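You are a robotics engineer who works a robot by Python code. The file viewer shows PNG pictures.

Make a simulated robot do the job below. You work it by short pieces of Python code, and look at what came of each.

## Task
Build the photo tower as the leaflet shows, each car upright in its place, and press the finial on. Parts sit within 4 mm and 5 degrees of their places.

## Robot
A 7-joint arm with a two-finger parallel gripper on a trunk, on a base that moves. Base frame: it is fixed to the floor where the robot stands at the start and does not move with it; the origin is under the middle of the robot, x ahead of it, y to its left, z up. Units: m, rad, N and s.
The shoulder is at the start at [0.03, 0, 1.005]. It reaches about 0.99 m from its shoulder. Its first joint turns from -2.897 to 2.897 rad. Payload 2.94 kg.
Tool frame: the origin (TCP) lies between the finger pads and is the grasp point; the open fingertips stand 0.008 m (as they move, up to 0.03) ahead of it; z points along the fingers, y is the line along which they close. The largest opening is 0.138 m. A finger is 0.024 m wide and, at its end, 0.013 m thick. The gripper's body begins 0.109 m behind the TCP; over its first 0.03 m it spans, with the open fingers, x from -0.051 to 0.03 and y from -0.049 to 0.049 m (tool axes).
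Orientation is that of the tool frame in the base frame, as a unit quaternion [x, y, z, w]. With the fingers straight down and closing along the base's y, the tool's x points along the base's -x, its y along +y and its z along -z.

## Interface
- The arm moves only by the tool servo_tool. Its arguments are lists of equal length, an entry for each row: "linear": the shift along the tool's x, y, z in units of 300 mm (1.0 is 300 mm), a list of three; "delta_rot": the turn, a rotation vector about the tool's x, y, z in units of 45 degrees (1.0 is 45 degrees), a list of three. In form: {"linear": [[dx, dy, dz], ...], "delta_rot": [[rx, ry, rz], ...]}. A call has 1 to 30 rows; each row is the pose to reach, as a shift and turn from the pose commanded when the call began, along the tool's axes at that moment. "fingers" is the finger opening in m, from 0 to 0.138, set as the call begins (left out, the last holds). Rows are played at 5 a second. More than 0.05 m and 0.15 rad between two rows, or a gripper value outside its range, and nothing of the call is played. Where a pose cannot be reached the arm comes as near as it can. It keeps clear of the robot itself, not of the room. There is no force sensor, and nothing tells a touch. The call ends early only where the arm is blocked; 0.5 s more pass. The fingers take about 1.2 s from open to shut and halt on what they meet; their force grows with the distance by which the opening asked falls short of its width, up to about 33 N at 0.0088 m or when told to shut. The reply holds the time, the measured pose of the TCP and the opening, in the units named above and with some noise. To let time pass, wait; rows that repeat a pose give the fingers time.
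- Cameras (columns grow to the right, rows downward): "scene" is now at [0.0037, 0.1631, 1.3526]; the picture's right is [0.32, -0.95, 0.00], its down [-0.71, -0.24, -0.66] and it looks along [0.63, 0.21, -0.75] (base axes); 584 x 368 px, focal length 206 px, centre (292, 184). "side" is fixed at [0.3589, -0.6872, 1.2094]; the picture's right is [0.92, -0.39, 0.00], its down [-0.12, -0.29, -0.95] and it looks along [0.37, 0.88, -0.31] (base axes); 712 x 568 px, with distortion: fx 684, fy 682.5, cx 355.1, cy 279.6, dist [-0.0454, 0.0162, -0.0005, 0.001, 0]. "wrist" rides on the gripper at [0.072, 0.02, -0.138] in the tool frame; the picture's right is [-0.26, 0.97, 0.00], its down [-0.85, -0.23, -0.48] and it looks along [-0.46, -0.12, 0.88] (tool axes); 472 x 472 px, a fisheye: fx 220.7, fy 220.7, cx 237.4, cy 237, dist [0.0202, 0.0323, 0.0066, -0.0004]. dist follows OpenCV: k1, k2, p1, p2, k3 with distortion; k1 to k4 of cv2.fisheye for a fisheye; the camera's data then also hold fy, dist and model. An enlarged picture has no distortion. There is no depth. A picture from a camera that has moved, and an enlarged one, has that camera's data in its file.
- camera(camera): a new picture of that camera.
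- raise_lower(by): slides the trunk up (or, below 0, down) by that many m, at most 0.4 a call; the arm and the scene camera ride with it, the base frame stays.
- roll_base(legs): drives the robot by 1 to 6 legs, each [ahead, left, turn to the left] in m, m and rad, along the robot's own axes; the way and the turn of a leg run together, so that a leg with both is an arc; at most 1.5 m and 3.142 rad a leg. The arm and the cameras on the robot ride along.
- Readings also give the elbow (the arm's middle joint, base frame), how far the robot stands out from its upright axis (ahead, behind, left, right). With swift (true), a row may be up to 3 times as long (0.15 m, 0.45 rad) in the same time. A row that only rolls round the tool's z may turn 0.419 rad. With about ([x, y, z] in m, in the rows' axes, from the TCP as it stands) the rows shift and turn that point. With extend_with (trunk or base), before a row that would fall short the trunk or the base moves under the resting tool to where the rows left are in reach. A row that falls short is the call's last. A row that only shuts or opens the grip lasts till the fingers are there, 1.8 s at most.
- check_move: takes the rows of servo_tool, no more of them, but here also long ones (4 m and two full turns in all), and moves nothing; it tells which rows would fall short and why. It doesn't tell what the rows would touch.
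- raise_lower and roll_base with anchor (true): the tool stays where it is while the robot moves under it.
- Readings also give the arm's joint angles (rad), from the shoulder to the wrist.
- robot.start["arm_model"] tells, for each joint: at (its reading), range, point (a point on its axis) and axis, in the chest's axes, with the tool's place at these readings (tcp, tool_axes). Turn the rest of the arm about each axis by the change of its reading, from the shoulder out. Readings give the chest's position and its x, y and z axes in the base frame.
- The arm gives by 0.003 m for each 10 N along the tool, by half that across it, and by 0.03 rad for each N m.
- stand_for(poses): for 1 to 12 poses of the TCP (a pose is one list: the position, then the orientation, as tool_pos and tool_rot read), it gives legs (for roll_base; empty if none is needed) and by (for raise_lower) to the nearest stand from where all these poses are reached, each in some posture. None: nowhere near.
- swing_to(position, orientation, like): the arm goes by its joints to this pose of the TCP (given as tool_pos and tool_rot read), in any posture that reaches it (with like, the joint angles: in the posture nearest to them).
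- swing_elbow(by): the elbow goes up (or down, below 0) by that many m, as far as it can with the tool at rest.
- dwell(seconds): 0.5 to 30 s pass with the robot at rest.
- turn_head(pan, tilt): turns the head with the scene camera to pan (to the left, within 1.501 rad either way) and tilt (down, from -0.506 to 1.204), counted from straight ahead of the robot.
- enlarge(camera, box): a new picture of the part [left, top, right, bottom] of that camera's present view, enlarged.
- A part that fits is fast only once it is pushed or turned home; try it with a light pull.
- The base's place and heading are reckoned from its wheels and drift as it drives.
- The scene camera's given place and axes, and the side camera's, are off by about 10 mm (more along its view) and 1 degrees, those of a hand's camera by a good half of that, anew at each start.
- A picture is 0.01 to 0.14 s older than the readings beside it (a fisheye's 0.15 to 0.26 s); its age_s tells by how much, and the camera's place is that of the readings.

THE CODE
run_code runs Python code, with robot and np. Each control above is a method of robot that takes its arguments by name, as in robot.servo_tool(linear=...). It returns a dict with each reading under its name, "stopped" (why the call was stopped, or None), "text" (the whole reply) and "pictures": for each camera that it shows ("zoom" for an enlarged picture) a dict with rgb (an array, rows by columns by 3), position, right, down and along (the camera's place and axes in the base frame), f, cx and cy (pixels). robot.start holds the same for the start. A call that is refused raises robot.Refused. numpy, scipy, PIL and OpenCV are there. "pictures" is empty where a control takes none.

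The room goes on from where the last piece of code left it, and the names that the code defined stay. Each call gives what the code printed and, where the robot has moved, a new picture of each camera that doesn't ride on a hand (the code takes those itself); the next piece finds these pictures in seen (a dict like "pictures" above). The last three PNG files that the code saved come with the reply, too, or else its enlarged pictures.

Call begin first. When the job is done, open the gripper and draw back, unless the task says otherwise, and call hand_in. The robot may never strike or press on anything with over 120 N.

Request:
begin()

```text
The code runs in /workdir/runs/start0.
t: 0.0
tool_pos: [0.4181, -0.0057, 1.0915]
tool_rot: [0.0, 1.0, 0.0, 0.0]
gripper_width: 0.1378
joint angles: [0.077, 0.009, 0.065, 1.662, 0.0, 1.471, -0.012]
elbow: [0.0663, 0.0, 1.3639]
trunk travel left (down, up): [-0.225, 0.229]
robot x, y, heading: [0.0014, -0.0019, 0.001]
stands out: [0.47, 0.283, 0.283, 0.283]
chest position: [-0.0004, -0.0004, 1.0041]
chest axes: [[1.0, 0.0, 0.0], [0.0, 1.0, 0.0], [0.0, 0.0, 1.0]]
head pan, tilt: [0.323, 0.848]
at 0 s; pictures: scene, side
```

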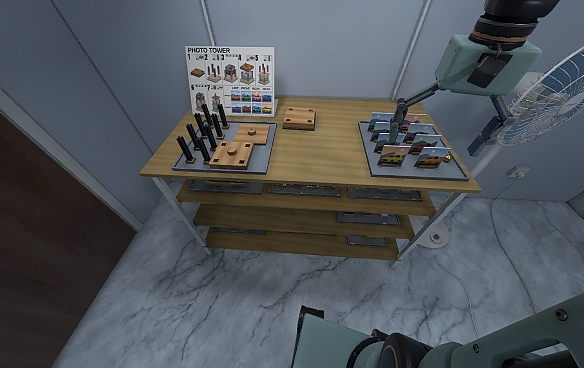

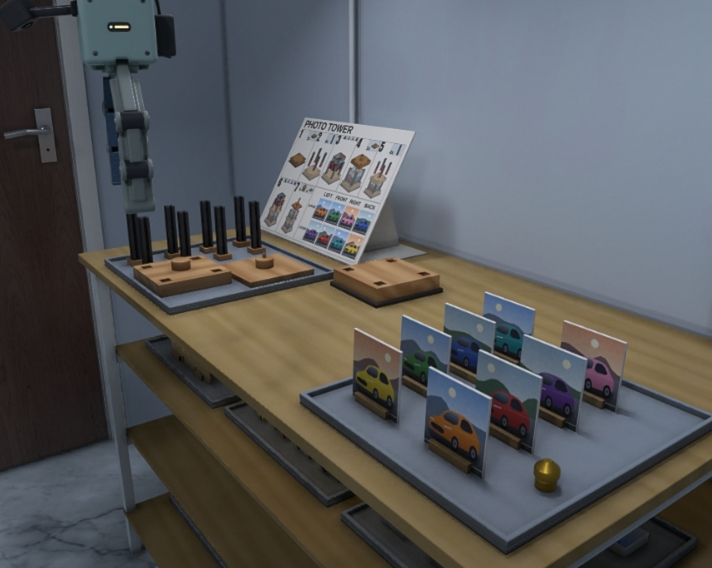

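```python
from PIL import Image
import cv2, json
print(robot.start.keys())
print(robot.start['arm_model'])
def save(p,name):
    Image.fromarray(p['rgb']).save(name)
r=robot.enlarge(camera='scene',box=[180,40,284,120]); save(r['pictures']['zoom'],'a.png'); print(r['text'])
print({k:v for k,v in r['pictures']['zoom'].items() if k!='rgb'}, r['pictures']['zoom']['rgb'].shape)
r=robot.enlarge(camera='side',box=[255,110,425,270]); save(r['pictures']['zoom'],'b.png')
r=robot.camera(camera='wrist'); save(r['pictures']['wrist'],'c.png')
print({k:v for k,v in r['pictures']['wrist'].items() if k!='rgb'})
```

```text
dict_keys(['stopped', 'text', 't', 'tool_pos', 'tool_rot', 'gripper_width', 'joint angles', 'elbow', 'trunk travel left (down, up)', 'robot x, y, heading', 'stands out', 'chest position', 'chest axes', 'head pan, tilt', 'pictures', 'arm_model'])
{'at': [0.07714, 0.00803, 0.06405, 1.66173, -0.0007, 1.47184, -0.01292], 'range': [[-2.86234, 2.86234], [-1.46608, 2.05949], [-2.56563, 2.56563], [0.03491, 2.56563], [-2.86234, 2.86234], [-2.00713, 2.00713], [-3.00197, 3.00197]], 'point': [[0.03, 0.0, -0.14], [0.03, 0.0, 0.0], [0.0309, -0.0001, 0.108], [0.0671, -0.0007, 0.3597], [0.1819, -0.0022, 0.3827], [0.4187, -0.0052, 0.3592], [0.4187, -0.0052, 0.2892]], 'axis': [[0.0, 0.0, -1.0], [0.077, 0.997, 0.0], [0.008, -0.0006, 1.0], [0.013, 0.9999, 0.0005], [0.995, -0.0128, -0.0987], [0.0129, 0.9999, -0.0002], [0.0001, -0.0002, -1.0]], 'slides': [False, False, False, False, False, False, False], 'tcp': [0.4187, -0.0053, 0.0872], 'tool_axes': [[-1.0, -0.0001, -0.0001], [-0.0001, 1.0, -0.0002], [0.0001, -0.0002, -1.0]]}
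4.60 times; it has an f, cx and cy of its own
{'position': array([0.0037, 0.1631, 1.3526]), 'right': array([ 0.3179, -0.9481,  0.    ]), 'down': array([-0.7108, -0.2384, -0.6618]), 'along': array([ 0.6275,  0.2104, -0.7497]), 'f': 948.2, 'cx': 568.0, 'cy': 662.4, 'age_s': 0.034} (368, 584, 3)
{'position': array([0.3458, 0.0146, 1.2291]), 'right': array([2.623e-01, 9.650e-01, 4.000e-04]), 'down': array([ 0.8486, -0.2309,  0.476 ]), 'along': array([ 0.4593, -0.1245, -0.8794]), 'f': 220.7, 'cx': 237.4, 'cy': 237.0, 'fy': 220.7, 'dist': array([ 0.0202,  0.0323,  0.0066, -0.0004]), 'model': 'fisheye', 'age_s': 0.187}
at 0 s; pictures: a.png, b.png, c.png
```

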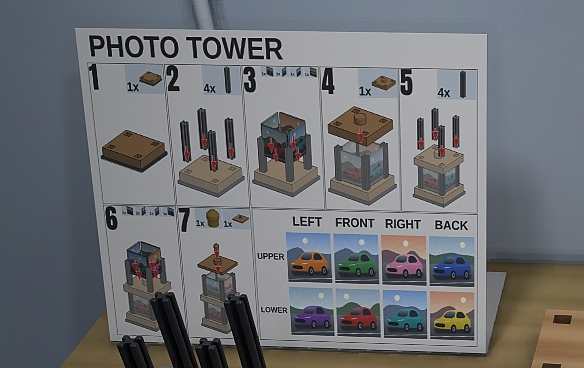

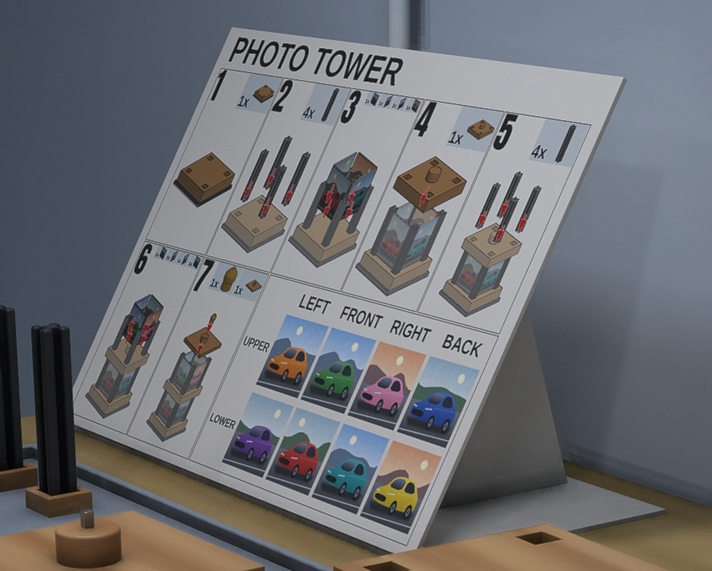

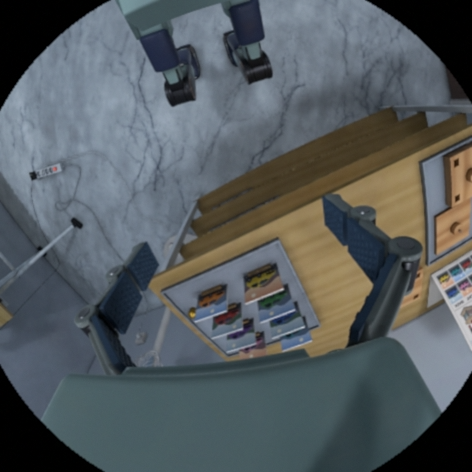

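```python
def zoom(cam,box,name,scale=1):
    r=robot.enlarge(camera=cam,box=box); p=r['pictures']['zoom']
    im=Image.fromarray(p['rgb'])
    if scale!=1: im=im.resize((int(im.width*scale),int(im.height*scale)),Image.LANCZOS)
    im.save(name); return p
z1=zoom('side',[280,125,398,219],'a.png',1.5)
z2=zoom('side',[258,170,376,264],'b.png',1.5)
z3=zoom('scene',[185,50,282,111],'c.png',2)
```

```text
at 0 s; pictures: a.png, b.png, c.png
```

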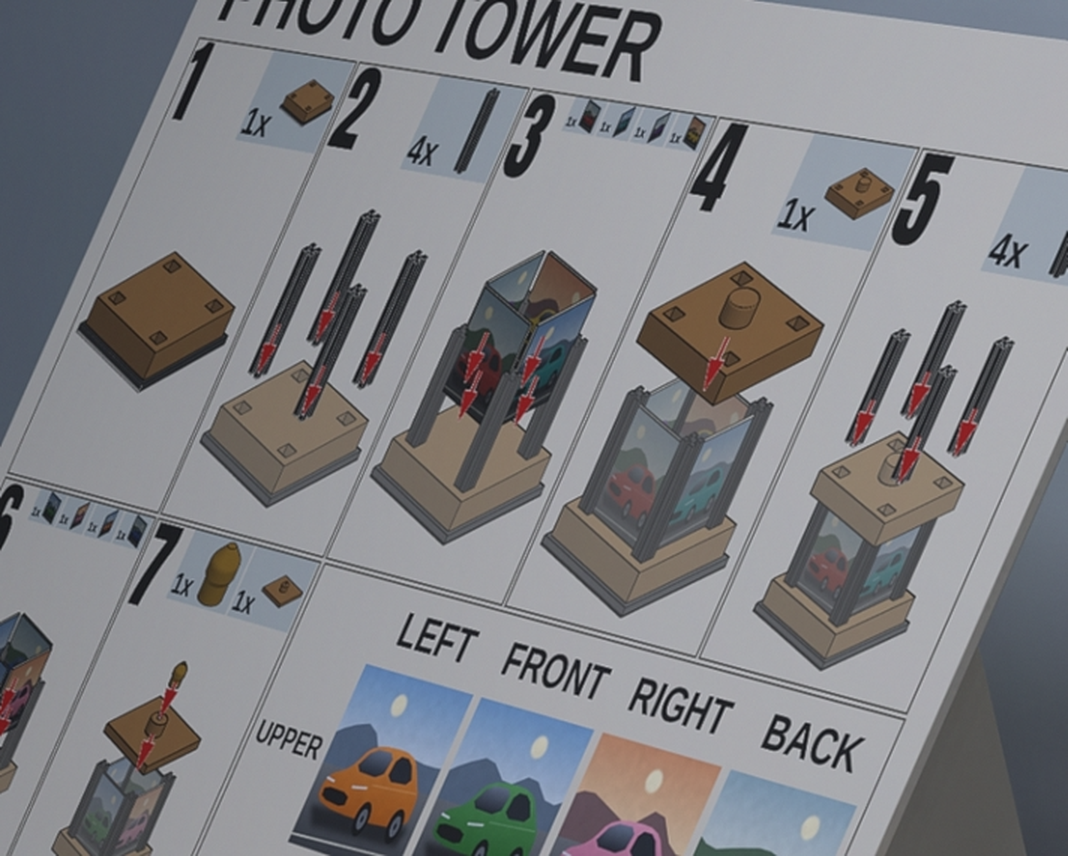

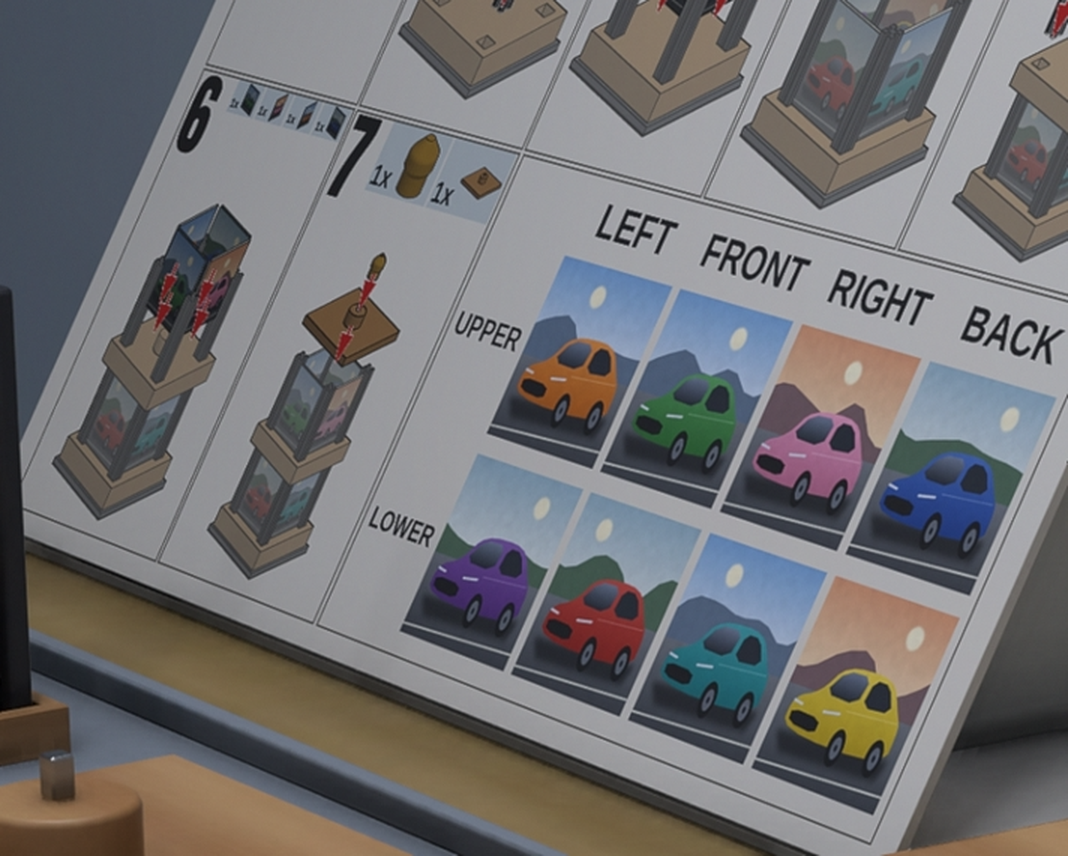

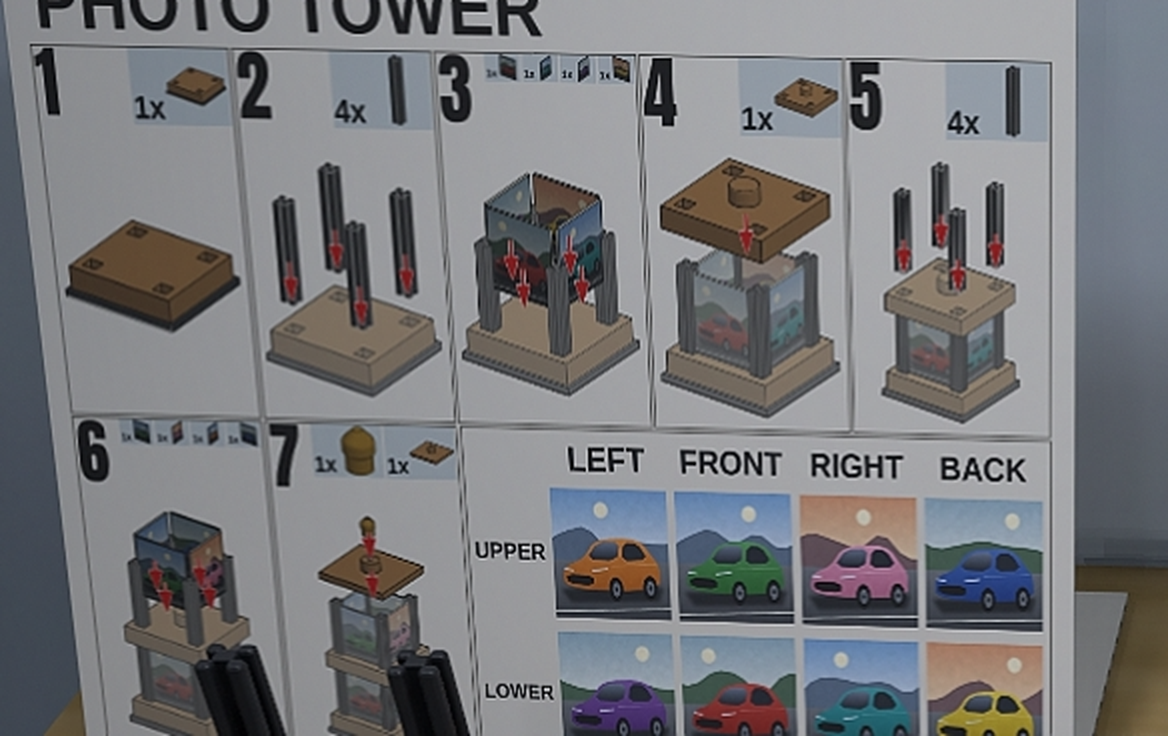

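```python
z4=zoom('side',[110,185,280,320],'a.png',1.5)
z5=zoom('scene',[165,100,285,180],'b.png',2)
z6=zoom('scene',[355,100,475,185],'c.png',2)
```

```text
at 0 s; pictures: a.png, b.png, c.png
```

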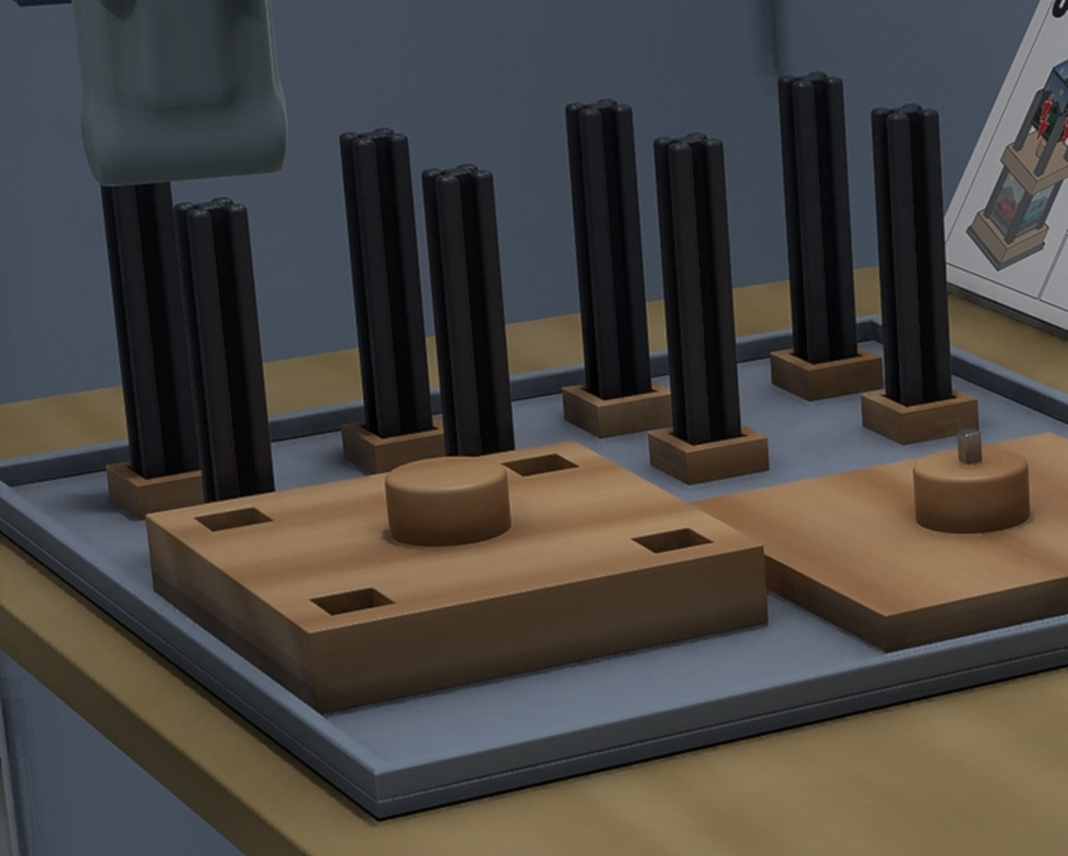

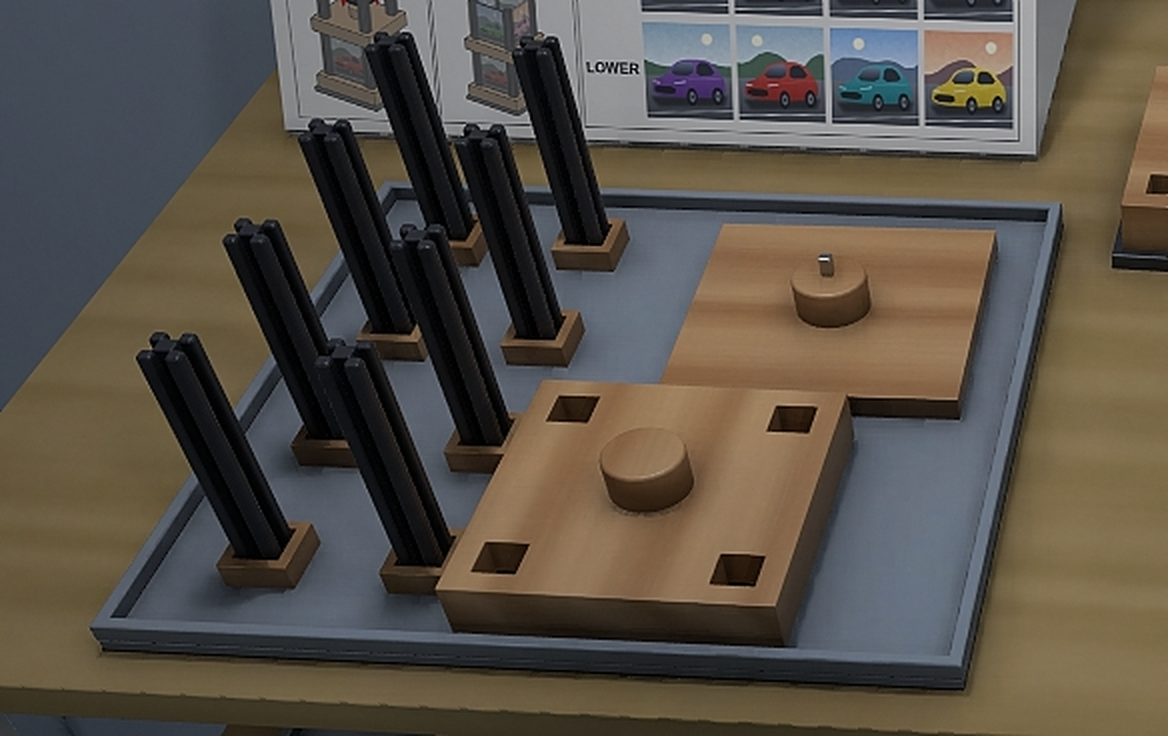

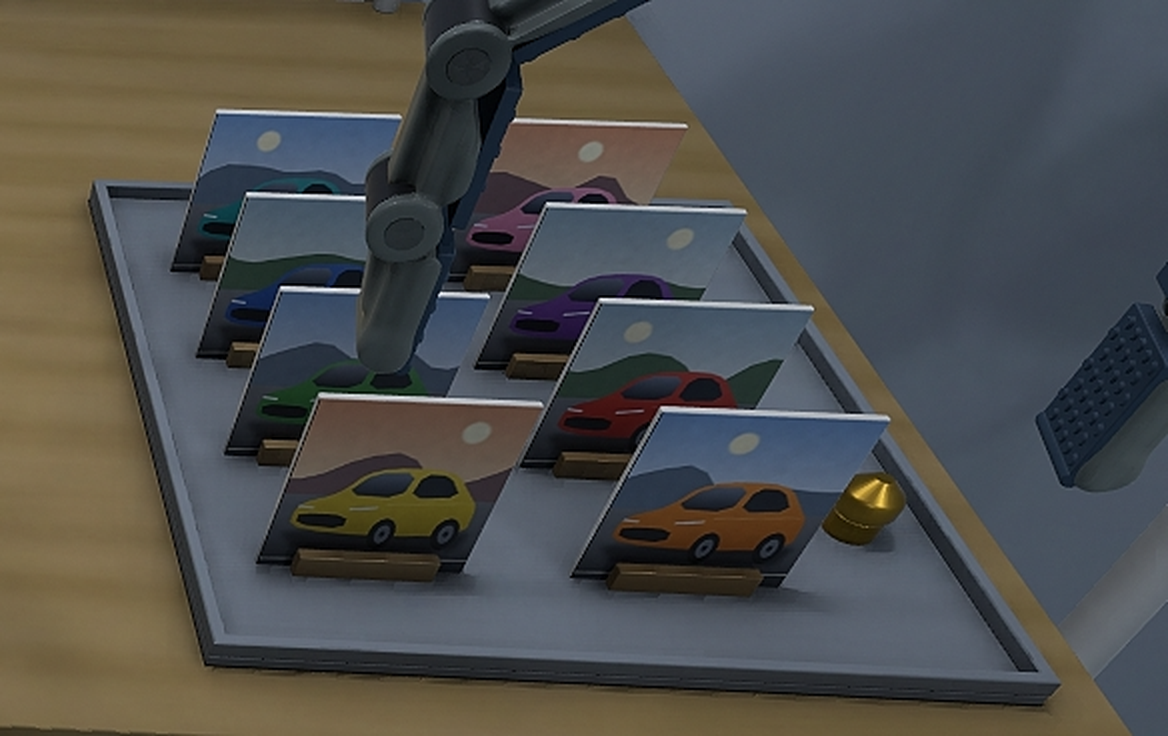

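```python
zb1=zoom('side',[325,225,445,320],'a.png',1.5)
zb2=zoom('scene',[270,100,330,138],'b.png',2)
zf=zoom('side',[480,410,600,505],'c.png',1.5)
for z in (zb1,zb2,zf): print({k:v for k,v in z.items() if k!='rgb'})
```

```text
{'position': array([ 0.3589, -0.6872,  1.2094]), 'right': array([ 0.9206, -0.3906,  0.    ]), 'down': array([-0.1212, -0.2856, -0.9506]), 'along': array([ 0.3713,  0.8751, -0.3103]), 'f': 4058.3, 'cx': 178.4, 'cy': 327.5, 'age_s': 0.057}
{'position': array([0.0037, 0.1631, 1.3526]), 'right': array([ 0.3179, -0.9481,  0.    ]), 'down': array([-0.7108, -0.2384, -0.6618]), 'along': array([ 0.6275,  0.2104, -0.7497]), 'f': 1996.3, 'cx': 214.5, 'cy': 813.5, 'age_s': 0.034}
{'position': array([ 0.3589, -0.6872,  1.2094]), 'right': array([ 0.9206, -0.3906,  0.    ]), 'down': array([-0.1212, -0.2856, -0.9506]), 'along': array([ 0.3713,  0.8751, -0.3103]), 'f': 3994.3, 'cx': -731.1, 'cy': -763.7, 'age_s': 0.057}
at 0 s; pictures: a.png, b.png, c.png
```

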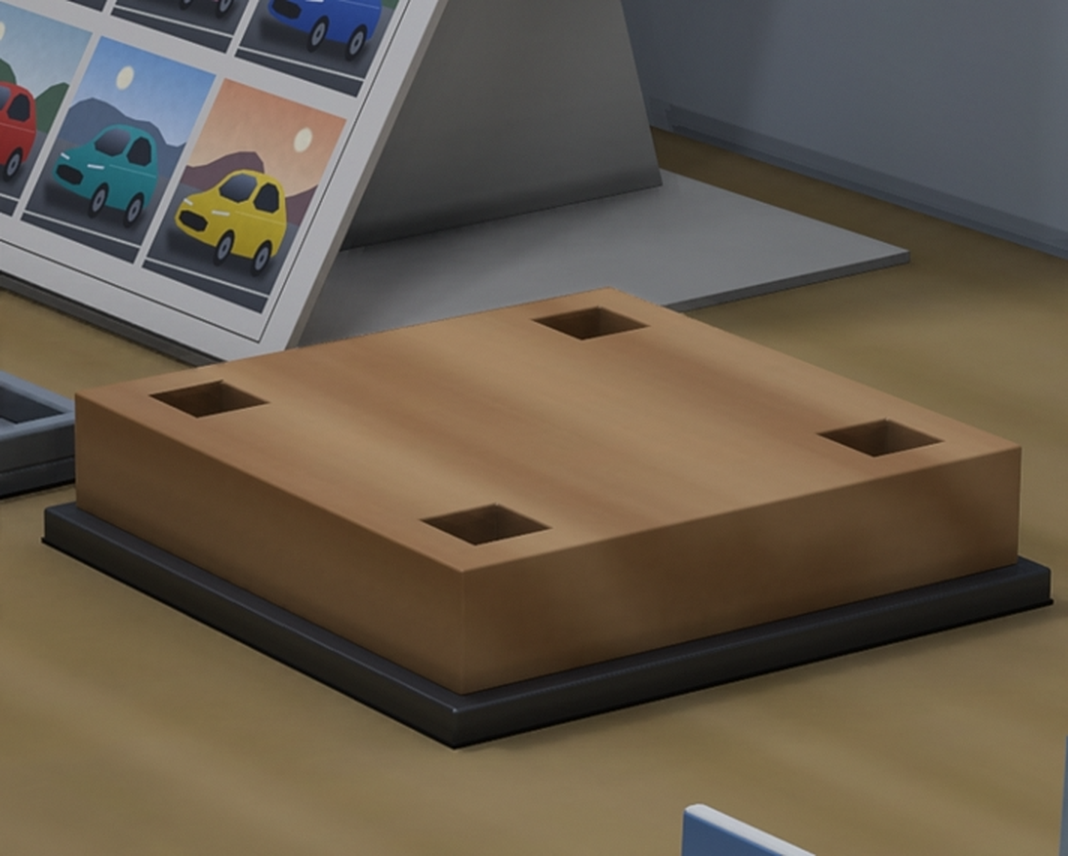

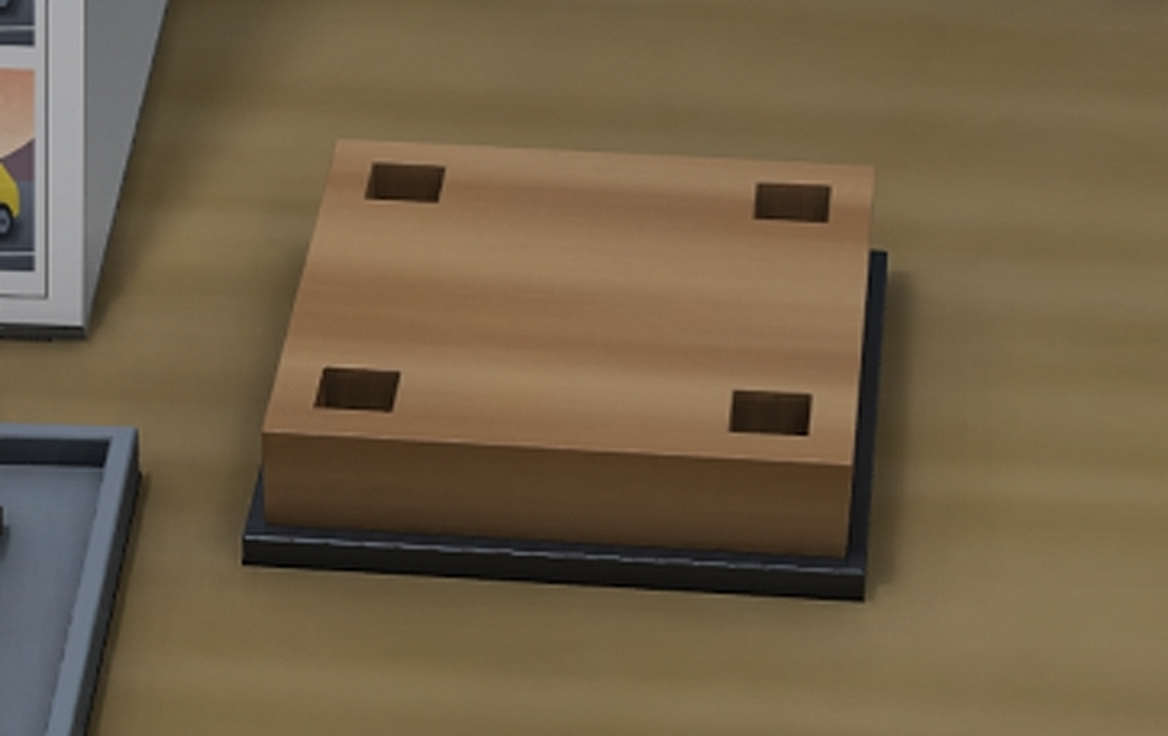

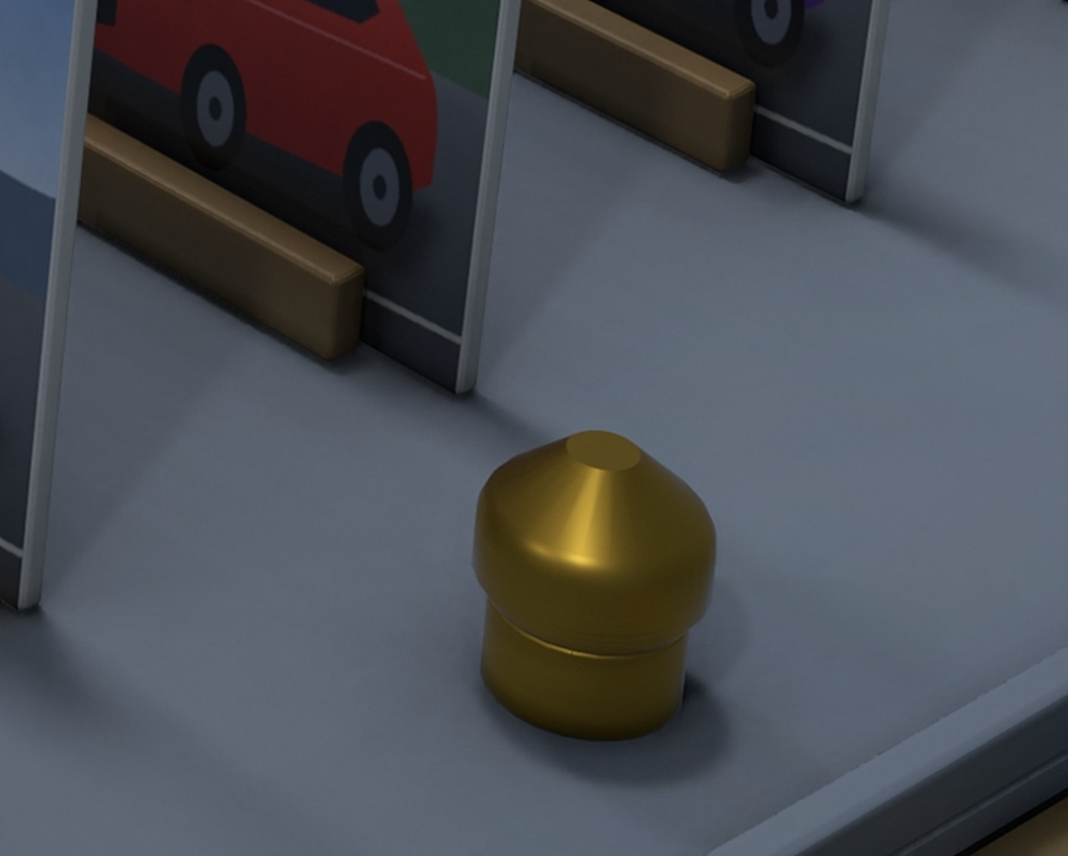

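```python
from scipy.spatial.transform import Rotation as Rot
from scipy.optimize import least_squares
np.set_printoptions(precision=4,suppress=True,linewidth=150)
def camR(p): 
    M=np.array([p['right'],p['down'],p['along']],float).T
    U,S,Vt=np.linalg.svd(M); return U@Vt
def ray_c(p,uv):
    u,v=uv; fy=p.get('fy',p['f'])
    x=(u-p['cx'])/p['f']; y=(v-p['cy'])/fy
    if p.get('model')=='fisheye':
        td=np.hypot(x,y); k=p['dist']; t=td
        for _ in range(30):
            t=td/(1+k[0]*t**2+k[1]*t**4+k[2]*t**6+k[3]*t**8)
        d=np.array([np.sin(t)*x/max(td,1e-9),np.sin(t)*y/max(td,1e-9),np.cos(t)])
    elif 'dist' in p:
        q=cv2.undistortPoints(np.array([[[x,y]]],float),np.eye(3),np.array(p['dist'],float))[0,0]
        d=np.array([q[0],q[1],1])
    else: d=np.array([x,y,1.])
    return d/np.linalg.norm(d)
def ray(p,uv): return np.array(p['position'],float), camR(p)@ray_c(p,uv)
def proj(p,X):
    X=np.atleast_2d(X); c=(X-p['position'])@camR(p); fy=p.get('fy',p['f'])
    if p.get('model')=='fisheye':
        r=np.hypot(c[:,0],c[:,1]); t=np.arctan2(r,c[:,2]); k=p['dist']
        td=t*(1+k[0]*t**2+k[1]*t**4+k[2]*t**6+k[3]*t**8); x=td*c[:,0]/r; y=td*c[:,1]/r
    else:
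        x=c[:,0]/c[:,2]; y=c[:,1]/c[:,2]
        if 'dist' in p:
            k1,k2,p1,p2,k3=p['dist']; r2=x*x+y*y; g=1+k1*r2+k2*r2**2+k3*r2**3
            x,y=x*g+2*p1*x*y+p2*(r2+2*x*x), y*g+p1*(r2+2*y*y)+2*p2*x*y
    return np.c_[x*p['f']+p['cx'],y*fy+p['cy']]
def tri(rs):
    A=np.zeros((3,3)); b=np.zeros(3)
    for o,d in rs:
        M=np.eye(3)-np.outer(d,d); A+=M; b+=M@o
    X=np.linalg.solve(A,b)
    return X,[round(1000*float(np.linalg.norm((np.eye(3)-np.outer(d,d))@(X-o))),2) for o,d in rs]
def onz(p,uv,z):
    o,d=ray(p,uv); return o+d*(z-o[2])/d[2]
A=lambda *a: np.array(a,float)
prs={'FL':((75,394),(262,432)),'FR':((463,572),(851,464)),'BR':((1021,447),(874,166)),'BL':((612,288),(337,140)),'FRb':((463,693),(846,556)),'FRbb':((455,748),(864,601)),'FLbb':((42,543),(243,564))}
for k,(a,b) in prs.items():
    print(k,*tri([ray(zb1,A(*a)/1.5),ray(zb2,A(*b)/2)]))
prs={'midFL':((146,515),(436,590)),'midFR':((309,631),(777,607)),'midBR':((763,547),(847,394)),'midBL':((573,442),(542,380)),'trayFR':((378,775),(966,666)),'pin':((969,432),(825,257)),'post_BR':((905,109),(539,44)),'post_BL':((810,77),(390,41)),'post_FR':((211,206),(347,351))}
for k,(a,b) in prs.items():
    print(k,*tri([ray(z4,A(*a)/1.5),ray(z5,A(*b)/2)]))
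print('finial',*tri([ray(zf,A(603,450)/1.5),ray(z6,A(886,479)/2)]))
```

```text
FL [0.8051 0.4741 0.8222] [3.5, 3.5]
FR [0.8328 0.3346 0.8233] [2.2, 2.2]
BR [0.9747 0.3649 0.8218] [2.76, 2.76]
BL [0.9477 0.505  0.8206] [4.25, 4.25]
FRb [0.8326 0.3337 0.7983] [2.35, 2.35]
FRbb [0.828  0.3273 0.7897] [2.28, 2.28]
FLbb [0.7986 0.4779 0.7884] [3.44, 3.44]
midFL [0.4517 0.6456 0.8197] [5.37, 5.37]
midFR [0.4832 0.5051 0.8221] [3.9, 3.9]
midBR [0.6225 0.5409 0.8196] [3.86, 3.86]
midBL [0.5911 0.6815 0.818 ] [5.27, 5.27]
trayFR [0.4899 0.4264 0.8054] [2.84, 2.84]
pin [0.7008 0.5877 0.8343] [4.58, 4.58]
post_BR [0.7231 0.7375 0.908 ] [5.62, 5.62]
post_BL [0.7069 0.81   0.9065] [6.54, 6.54]
post_FR [0.4838 0.6762 0.9088] [4.72, 4.72]
finial [ 0.7689 -0.2191  0.8295] [3.64, 3.64]
at 0 s; pictures: none, as the robot has not moved
```

```python
S0=robot.start['pictures']['scene']; D0=robot.start['pictures']['side']
for n,uv in {'tFL':(139,174),'tFR':(481,190),'tBR':(417,99),'tBL':(190,96)}.items(): print(n,onz(S0,uv,0.79))
print('side tFL',onz(D0,(79,255),0.79))
for n,uv in {'legFL':(209,254),'legFR':(393,266),'fan':(432,237),'baseFL':(302,308)}.items(): print(n,onz(S0,uv,0.0))
zz=zoom('scene',[120,80,520,332],'a.png',2)
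zz2=zoom('scene',[250,200,520,368],'b.png',2)
r=robot.camera(camera='side'); Image.fromarray(r['pictures']['side']['rgb']).resize((1424,1136),Image.LANCZOS).save('c.png')
```

```text
tFL [0.3376 0.8889 0.79  ]
tFR [ 0.661  -0.3242  0.79  ]
tBR [ 1.3177 -0.1512  0.79  ]
tBL [0.9354 1.1042 0.79  ]
side tFL [0.3604 0.9009 0.79  ]
legFL [0.3618 0.8727 0.    ]
legFR [ 0.672 -0.303  0.   ]
fan [ 0.9751 -0.5647 -0.    ]
baseFL [0.2573 0.1878 0.    ]
at 0 s; pictures: a.png, b.png, c.png
```

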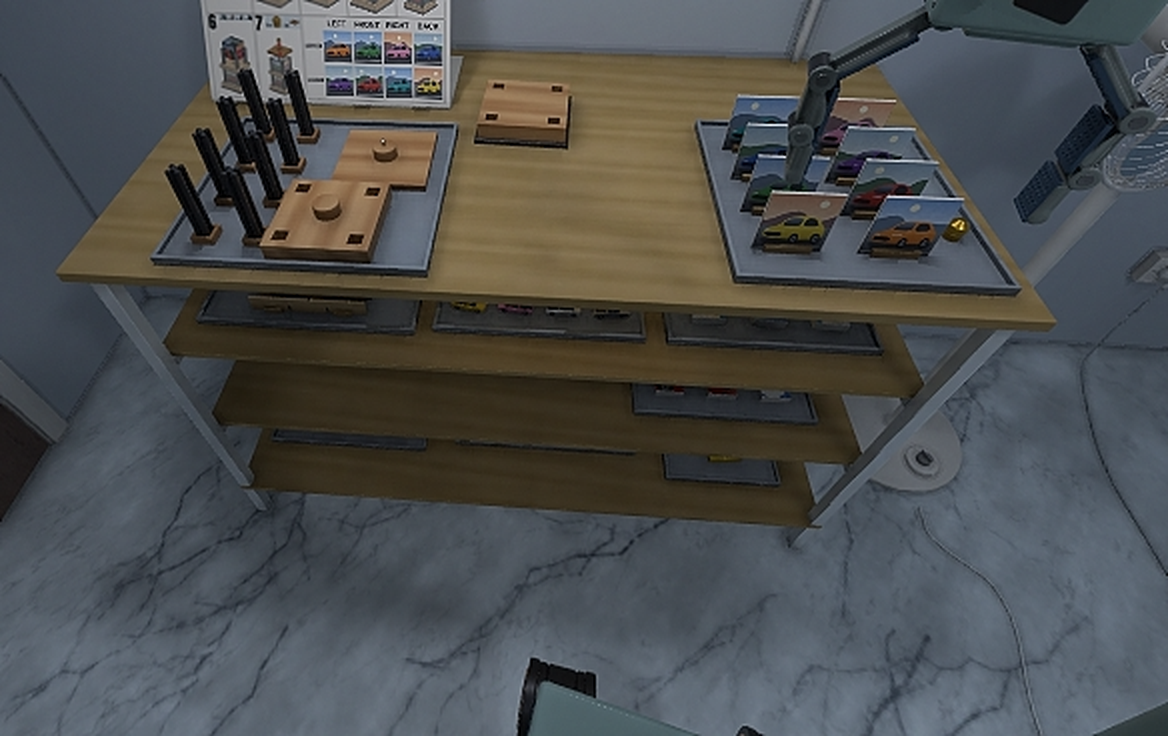

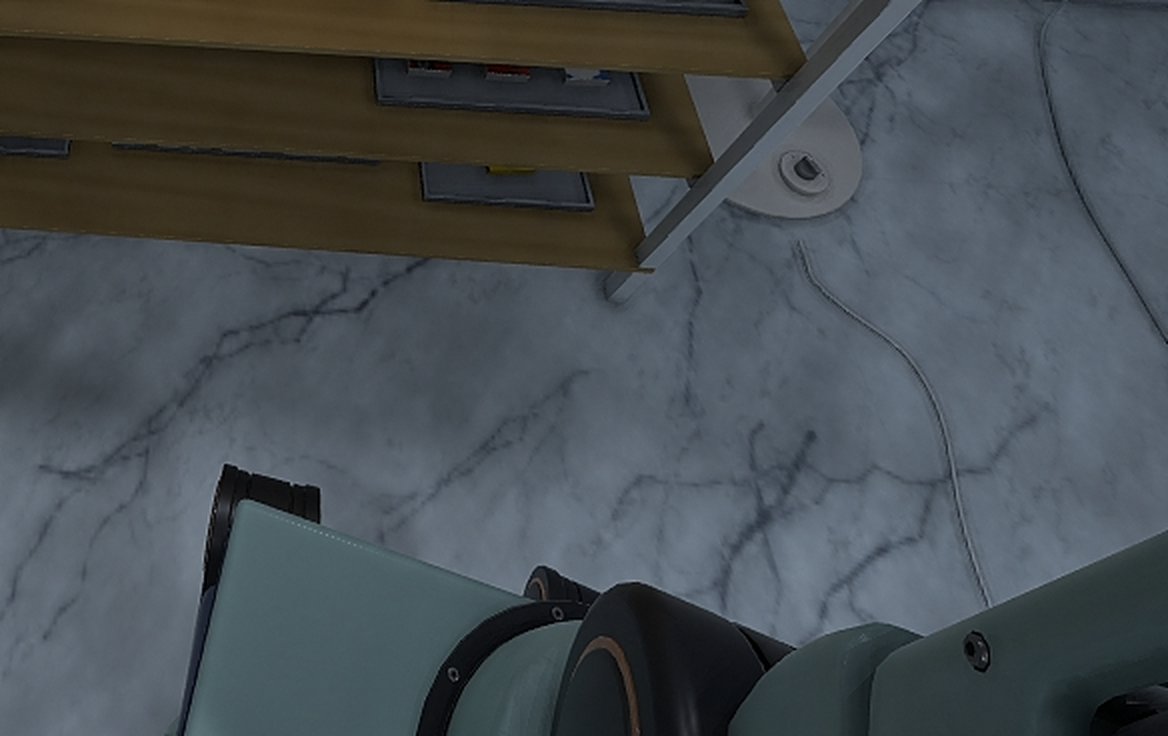

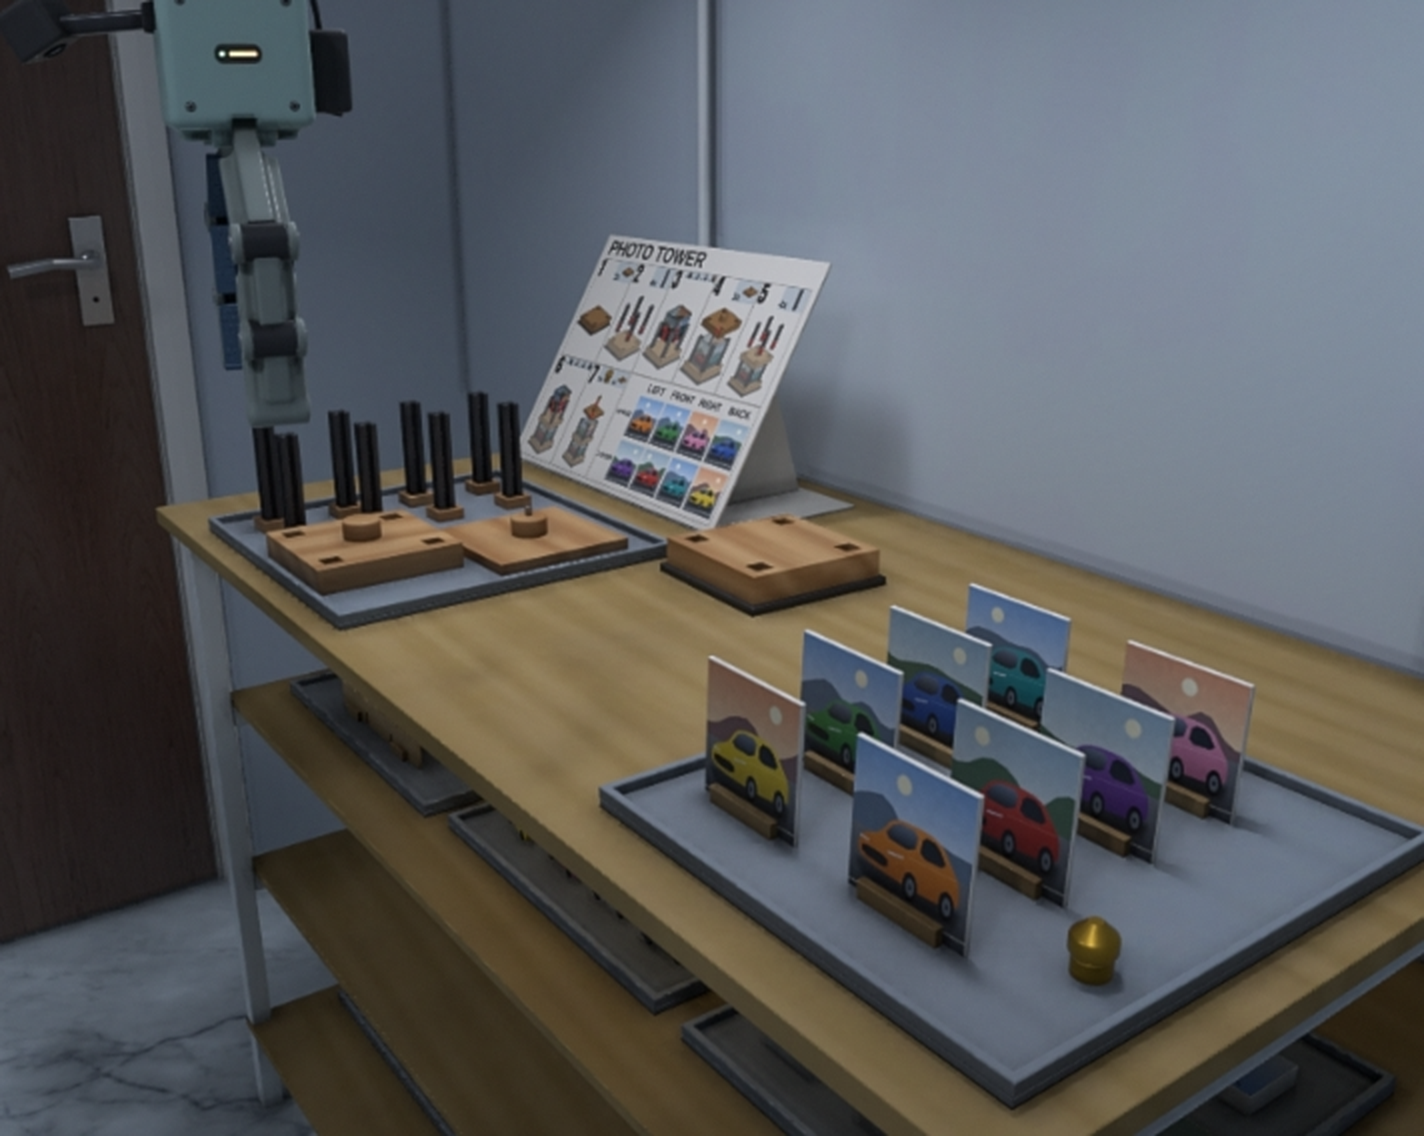

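```python
r=robot.turn_head(pan=0.25,tilt=1.2); print(r['text'])
zd=zoom('scene',[170,130,440,300],'a.png',2)
zw=zoom('wrist',[90,0,330,160],'b.png',2)
print(zw['rgb'].shape)
def Rdown(yaw,tilt=0.0):
    # tool z down, tool y along (-sin yaw, cos yaw); tilt>0 leans the fingers forward (along yaw direction)
    return Rot.from_euler('z',yaw)*Rot.from_euler('y',-tilt)*Rot.from_quat([0,1,0,0])
th=np.radians(14.4)
for P in ([0.94,0.43,0.93],[0.94,0.43,1.15]):
    print(robot.stand_for(poses=[list(P)+list(Rdown(th+np.pi/2).as_quat())])['text'])
```

```text
t: 1.2
tool_pos: [0.4181, -0.0057, 1.0915]
tool_rot: [0.0, 1.0, 0.0, 0.0]
gripper_width: 0.1378
joint angles: [0.077, 0.009, 0.065, 1.662, 0.0, 1.471, -0.012]
elbow: [0.0663, 0.0, 1.3639]
trunk travel left (down, up): [-0.225, 0.229]
robot x, y, heading: [0.0014, -0.0019, 0.001]
stands out: [0.47, 0.283, 0.283, 0.283]
chest position: [-0.0004, -0.0004, 1.0041]
chest axes: [[1.0, 0.0, 0.0], [0.0, 1.0, 0.0], [0.0, 0.0, 1.0]]
head pan, tilt: [0.248, 1.199]
(472, 472, 3)
legs: None
by: None
legs: None
by: None
at 1 s; pictures: scene, side, a.png, b.png
```

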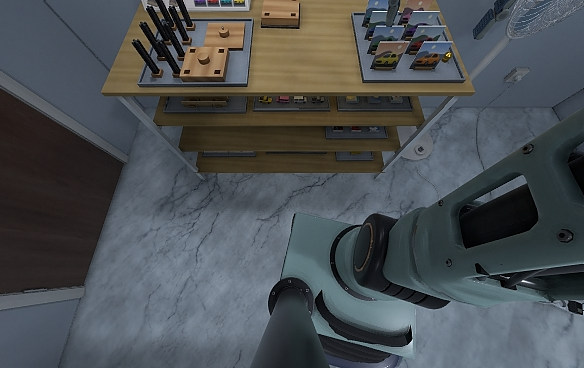

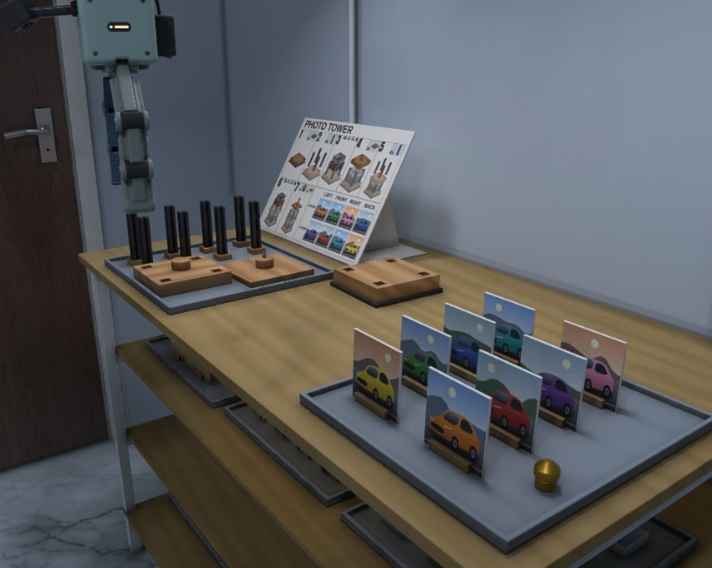

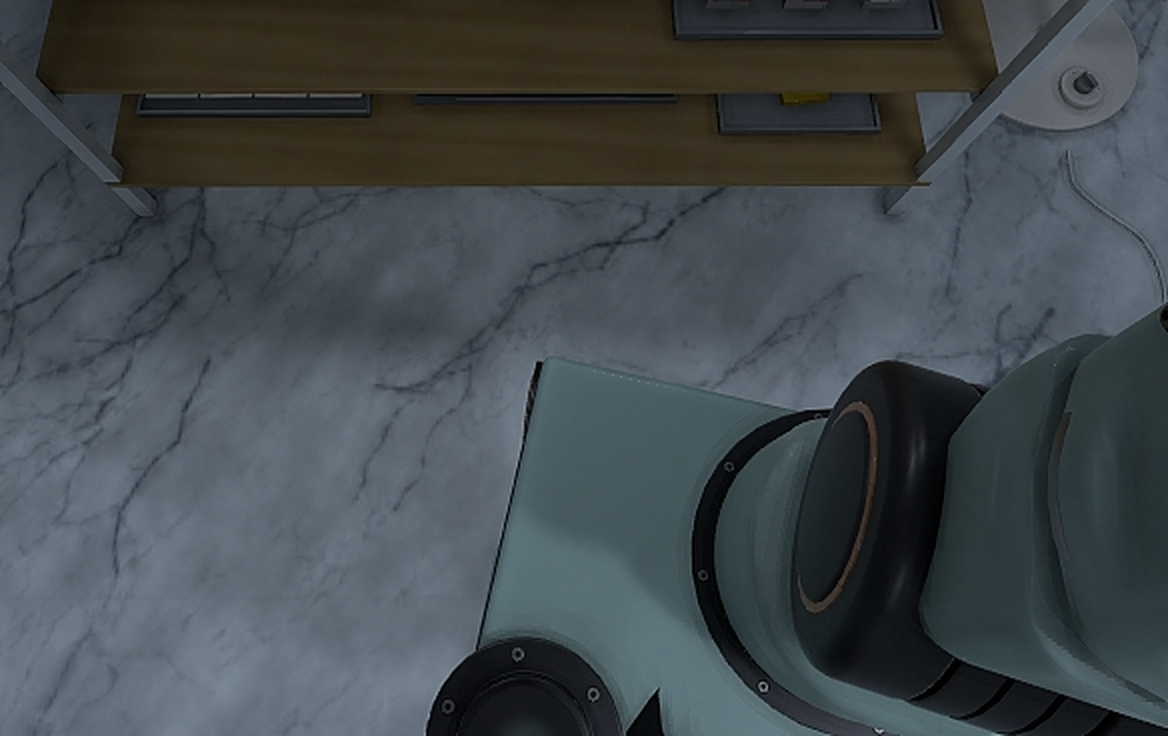

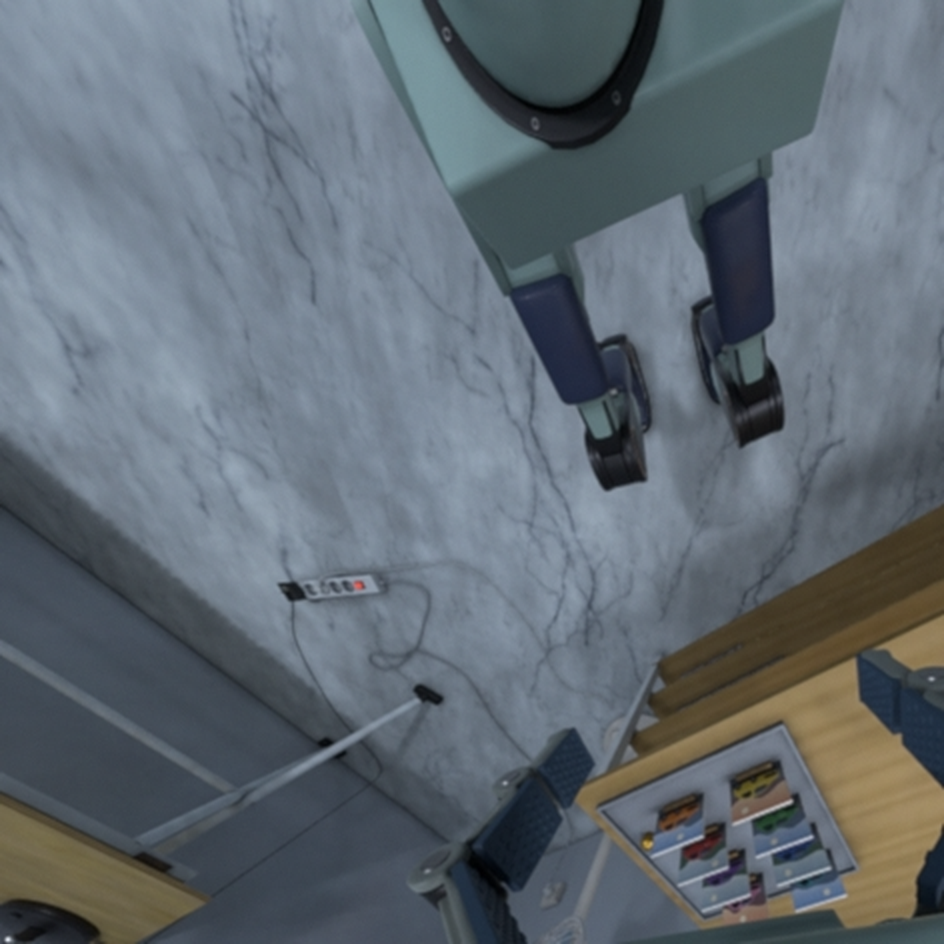

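```python
N=np.array([np.cos(th),np.sin(th),0]); T=np.array([-np.sin(th),np.cos(th),0])
C=np.array([0.89,0.42,0])
for z in (0.92,1.05,1.15):
  for dn in (-0.15,-0.1,-0.05,0,0.05):
    for yaw,tilt in ((0,0),(np.pi/2,0),(0,0.4)):
        P=C+dn*N+[0,0,z]
        r=robot.stand_for(poses=[list(P)+list(Rdown(th+yaw,tilt).as_quat())])
        print(z,dn,round(yaw,2),tilt,r['text'].replace('\n',' '))
```

```text
0.92 -0.15 0 0 legs: [[0.225, 0.15, 0.0]] by: 0.0
0.92 -0.15 1.57 0 legs: [[0.225, 0.15, 0.0]] by: 0.0
0.92 -0.15 0 0.4 legs: [[0.15, 0.075, 0.0]] by: 0.0
0.92 -0.1 0 0 legs: [[0.225, 0.15, 0.0]] by: 0.2
0.92 -0.1 1.57 0 legs: [[0.225, 0.15, 0.0]] by: 0.2
0.92 -0.1 0 0.4 legs: [[0.225, 0.075, 0.0]] by: 0.0
0.92 -0.05 0 0 legs: [[0.225, 0.15, 0.0]] by: 0.1
0.92 -0.05 1.57 0 legs: [[0.225, 0.15, 0.0]] by: 0.1
0.92 -0.05 0 0.4 legs: [[0.225, 0.15, 0.0]] by: 0.0
0.92 0 0 0 legs: None by: None
0.92 0 1.57 0 legs: None by: None
0.92 0 0 0.4 legs: [[0.225, 0.15, 0.0]] by: 0.1
0.92 0.05 0 0 legs: None by: None
0.92 0.05 1.57 0 legs: None by: None
0.92 0.05 0 0.4 legs: [[0.225, 0.15, 0.0]] by: 0.1
1.05 -0.15 0 0 legs: [[0.225, 0.15, 0.0]] by: 0.2
1.05 -0.15 1.57 0 legs: [[0.225, 0.15, 0.0]] by: 0.2
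1.05 -0.15 0 0.4 legs: [[0.225, 0.075, 0.0]] by: 0.0
1.05 -0.1 0 0 legs: [[0.225, 0.15, 0.0]] by: 0.2
1.05 -0.1 1.57 0 legs: [[0.225, 0.15, 0.0]] by: 0.2
1.05 -0.1 0 0.4 legs: [[0.225, 0.15, 0.0]] by: 0.0
1.05 -0.05 0 0 legs: [[0.225, 0.15, 0.0]] by: 0.2
1.05 -0.05 1.57 0 legs: [[0.225, 0.15, 0.0]] by: 0.2
1.05 -0.05 0 0.4 legs: [[0.225, 0.15, 0.0]] by: 0.1
1.05 0 0 0 legs: None by: None
1.05 0 1.57 0 legs: None by: None
1.05 0 0 0.4 legs: [[0.225, 0.15, 0.0]] by: 0.2
1.05 0.05 0 0 legs: None by: None
1.05 0.05 1.57 0 legs: None by: None
1.05 0.05 0 0.4 legs: [[0.225, 0.15, 0.0]] by: 0.2
1.15 -0.15 0 0 legs: [[0.225, 0.15, 0.0]] by: 0.2
1.15 -0.15 1.57 0 legs: [[0.225, 0.15, 0.0]] by: 0.2
1.15 -0.15 0 0.4 legs: [[0.225, 0.075, 0.0]] by: 0.1
1.15 -0.1 0 0 legs: [[0.225, 0.15, 0.0]] by: 0.2
1.15 -0.1 1.57 0 legs: [[0.225, 0.15, 0.0]] by: 0.2
1.15 -0.1 0 0.4 legs: [[0.225, 0.15, 0.0]] by: 0.1
1.15 -0.05 0 0 legs: [[0.225, 0.15, 0.0]] by: 0.2
1.15 -0.05 1.57 0 legs: [[0.225, 0.15, 0.0]] by: 0.2
1.15 -0.05 0 0.4 legs: [[0.225, 0.15, 0.0]] by: 0.2
1.15 0 0 0 legs: None by: None
1.15 0 1.57 0 legs: None by: None
1.15 0 0 0.4 legs: [[0.225, 0.15, 0.0]] by: 0.2
1.15 0.05 0 0 legs: None by: None
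1.15 0.05 1.57 0 legs: None by: None
1.15 0.05 0 0.4 legs: [[0.225, 0.15, 0.0]] by: 0.2
at 1 s; pictures: scene, side
```

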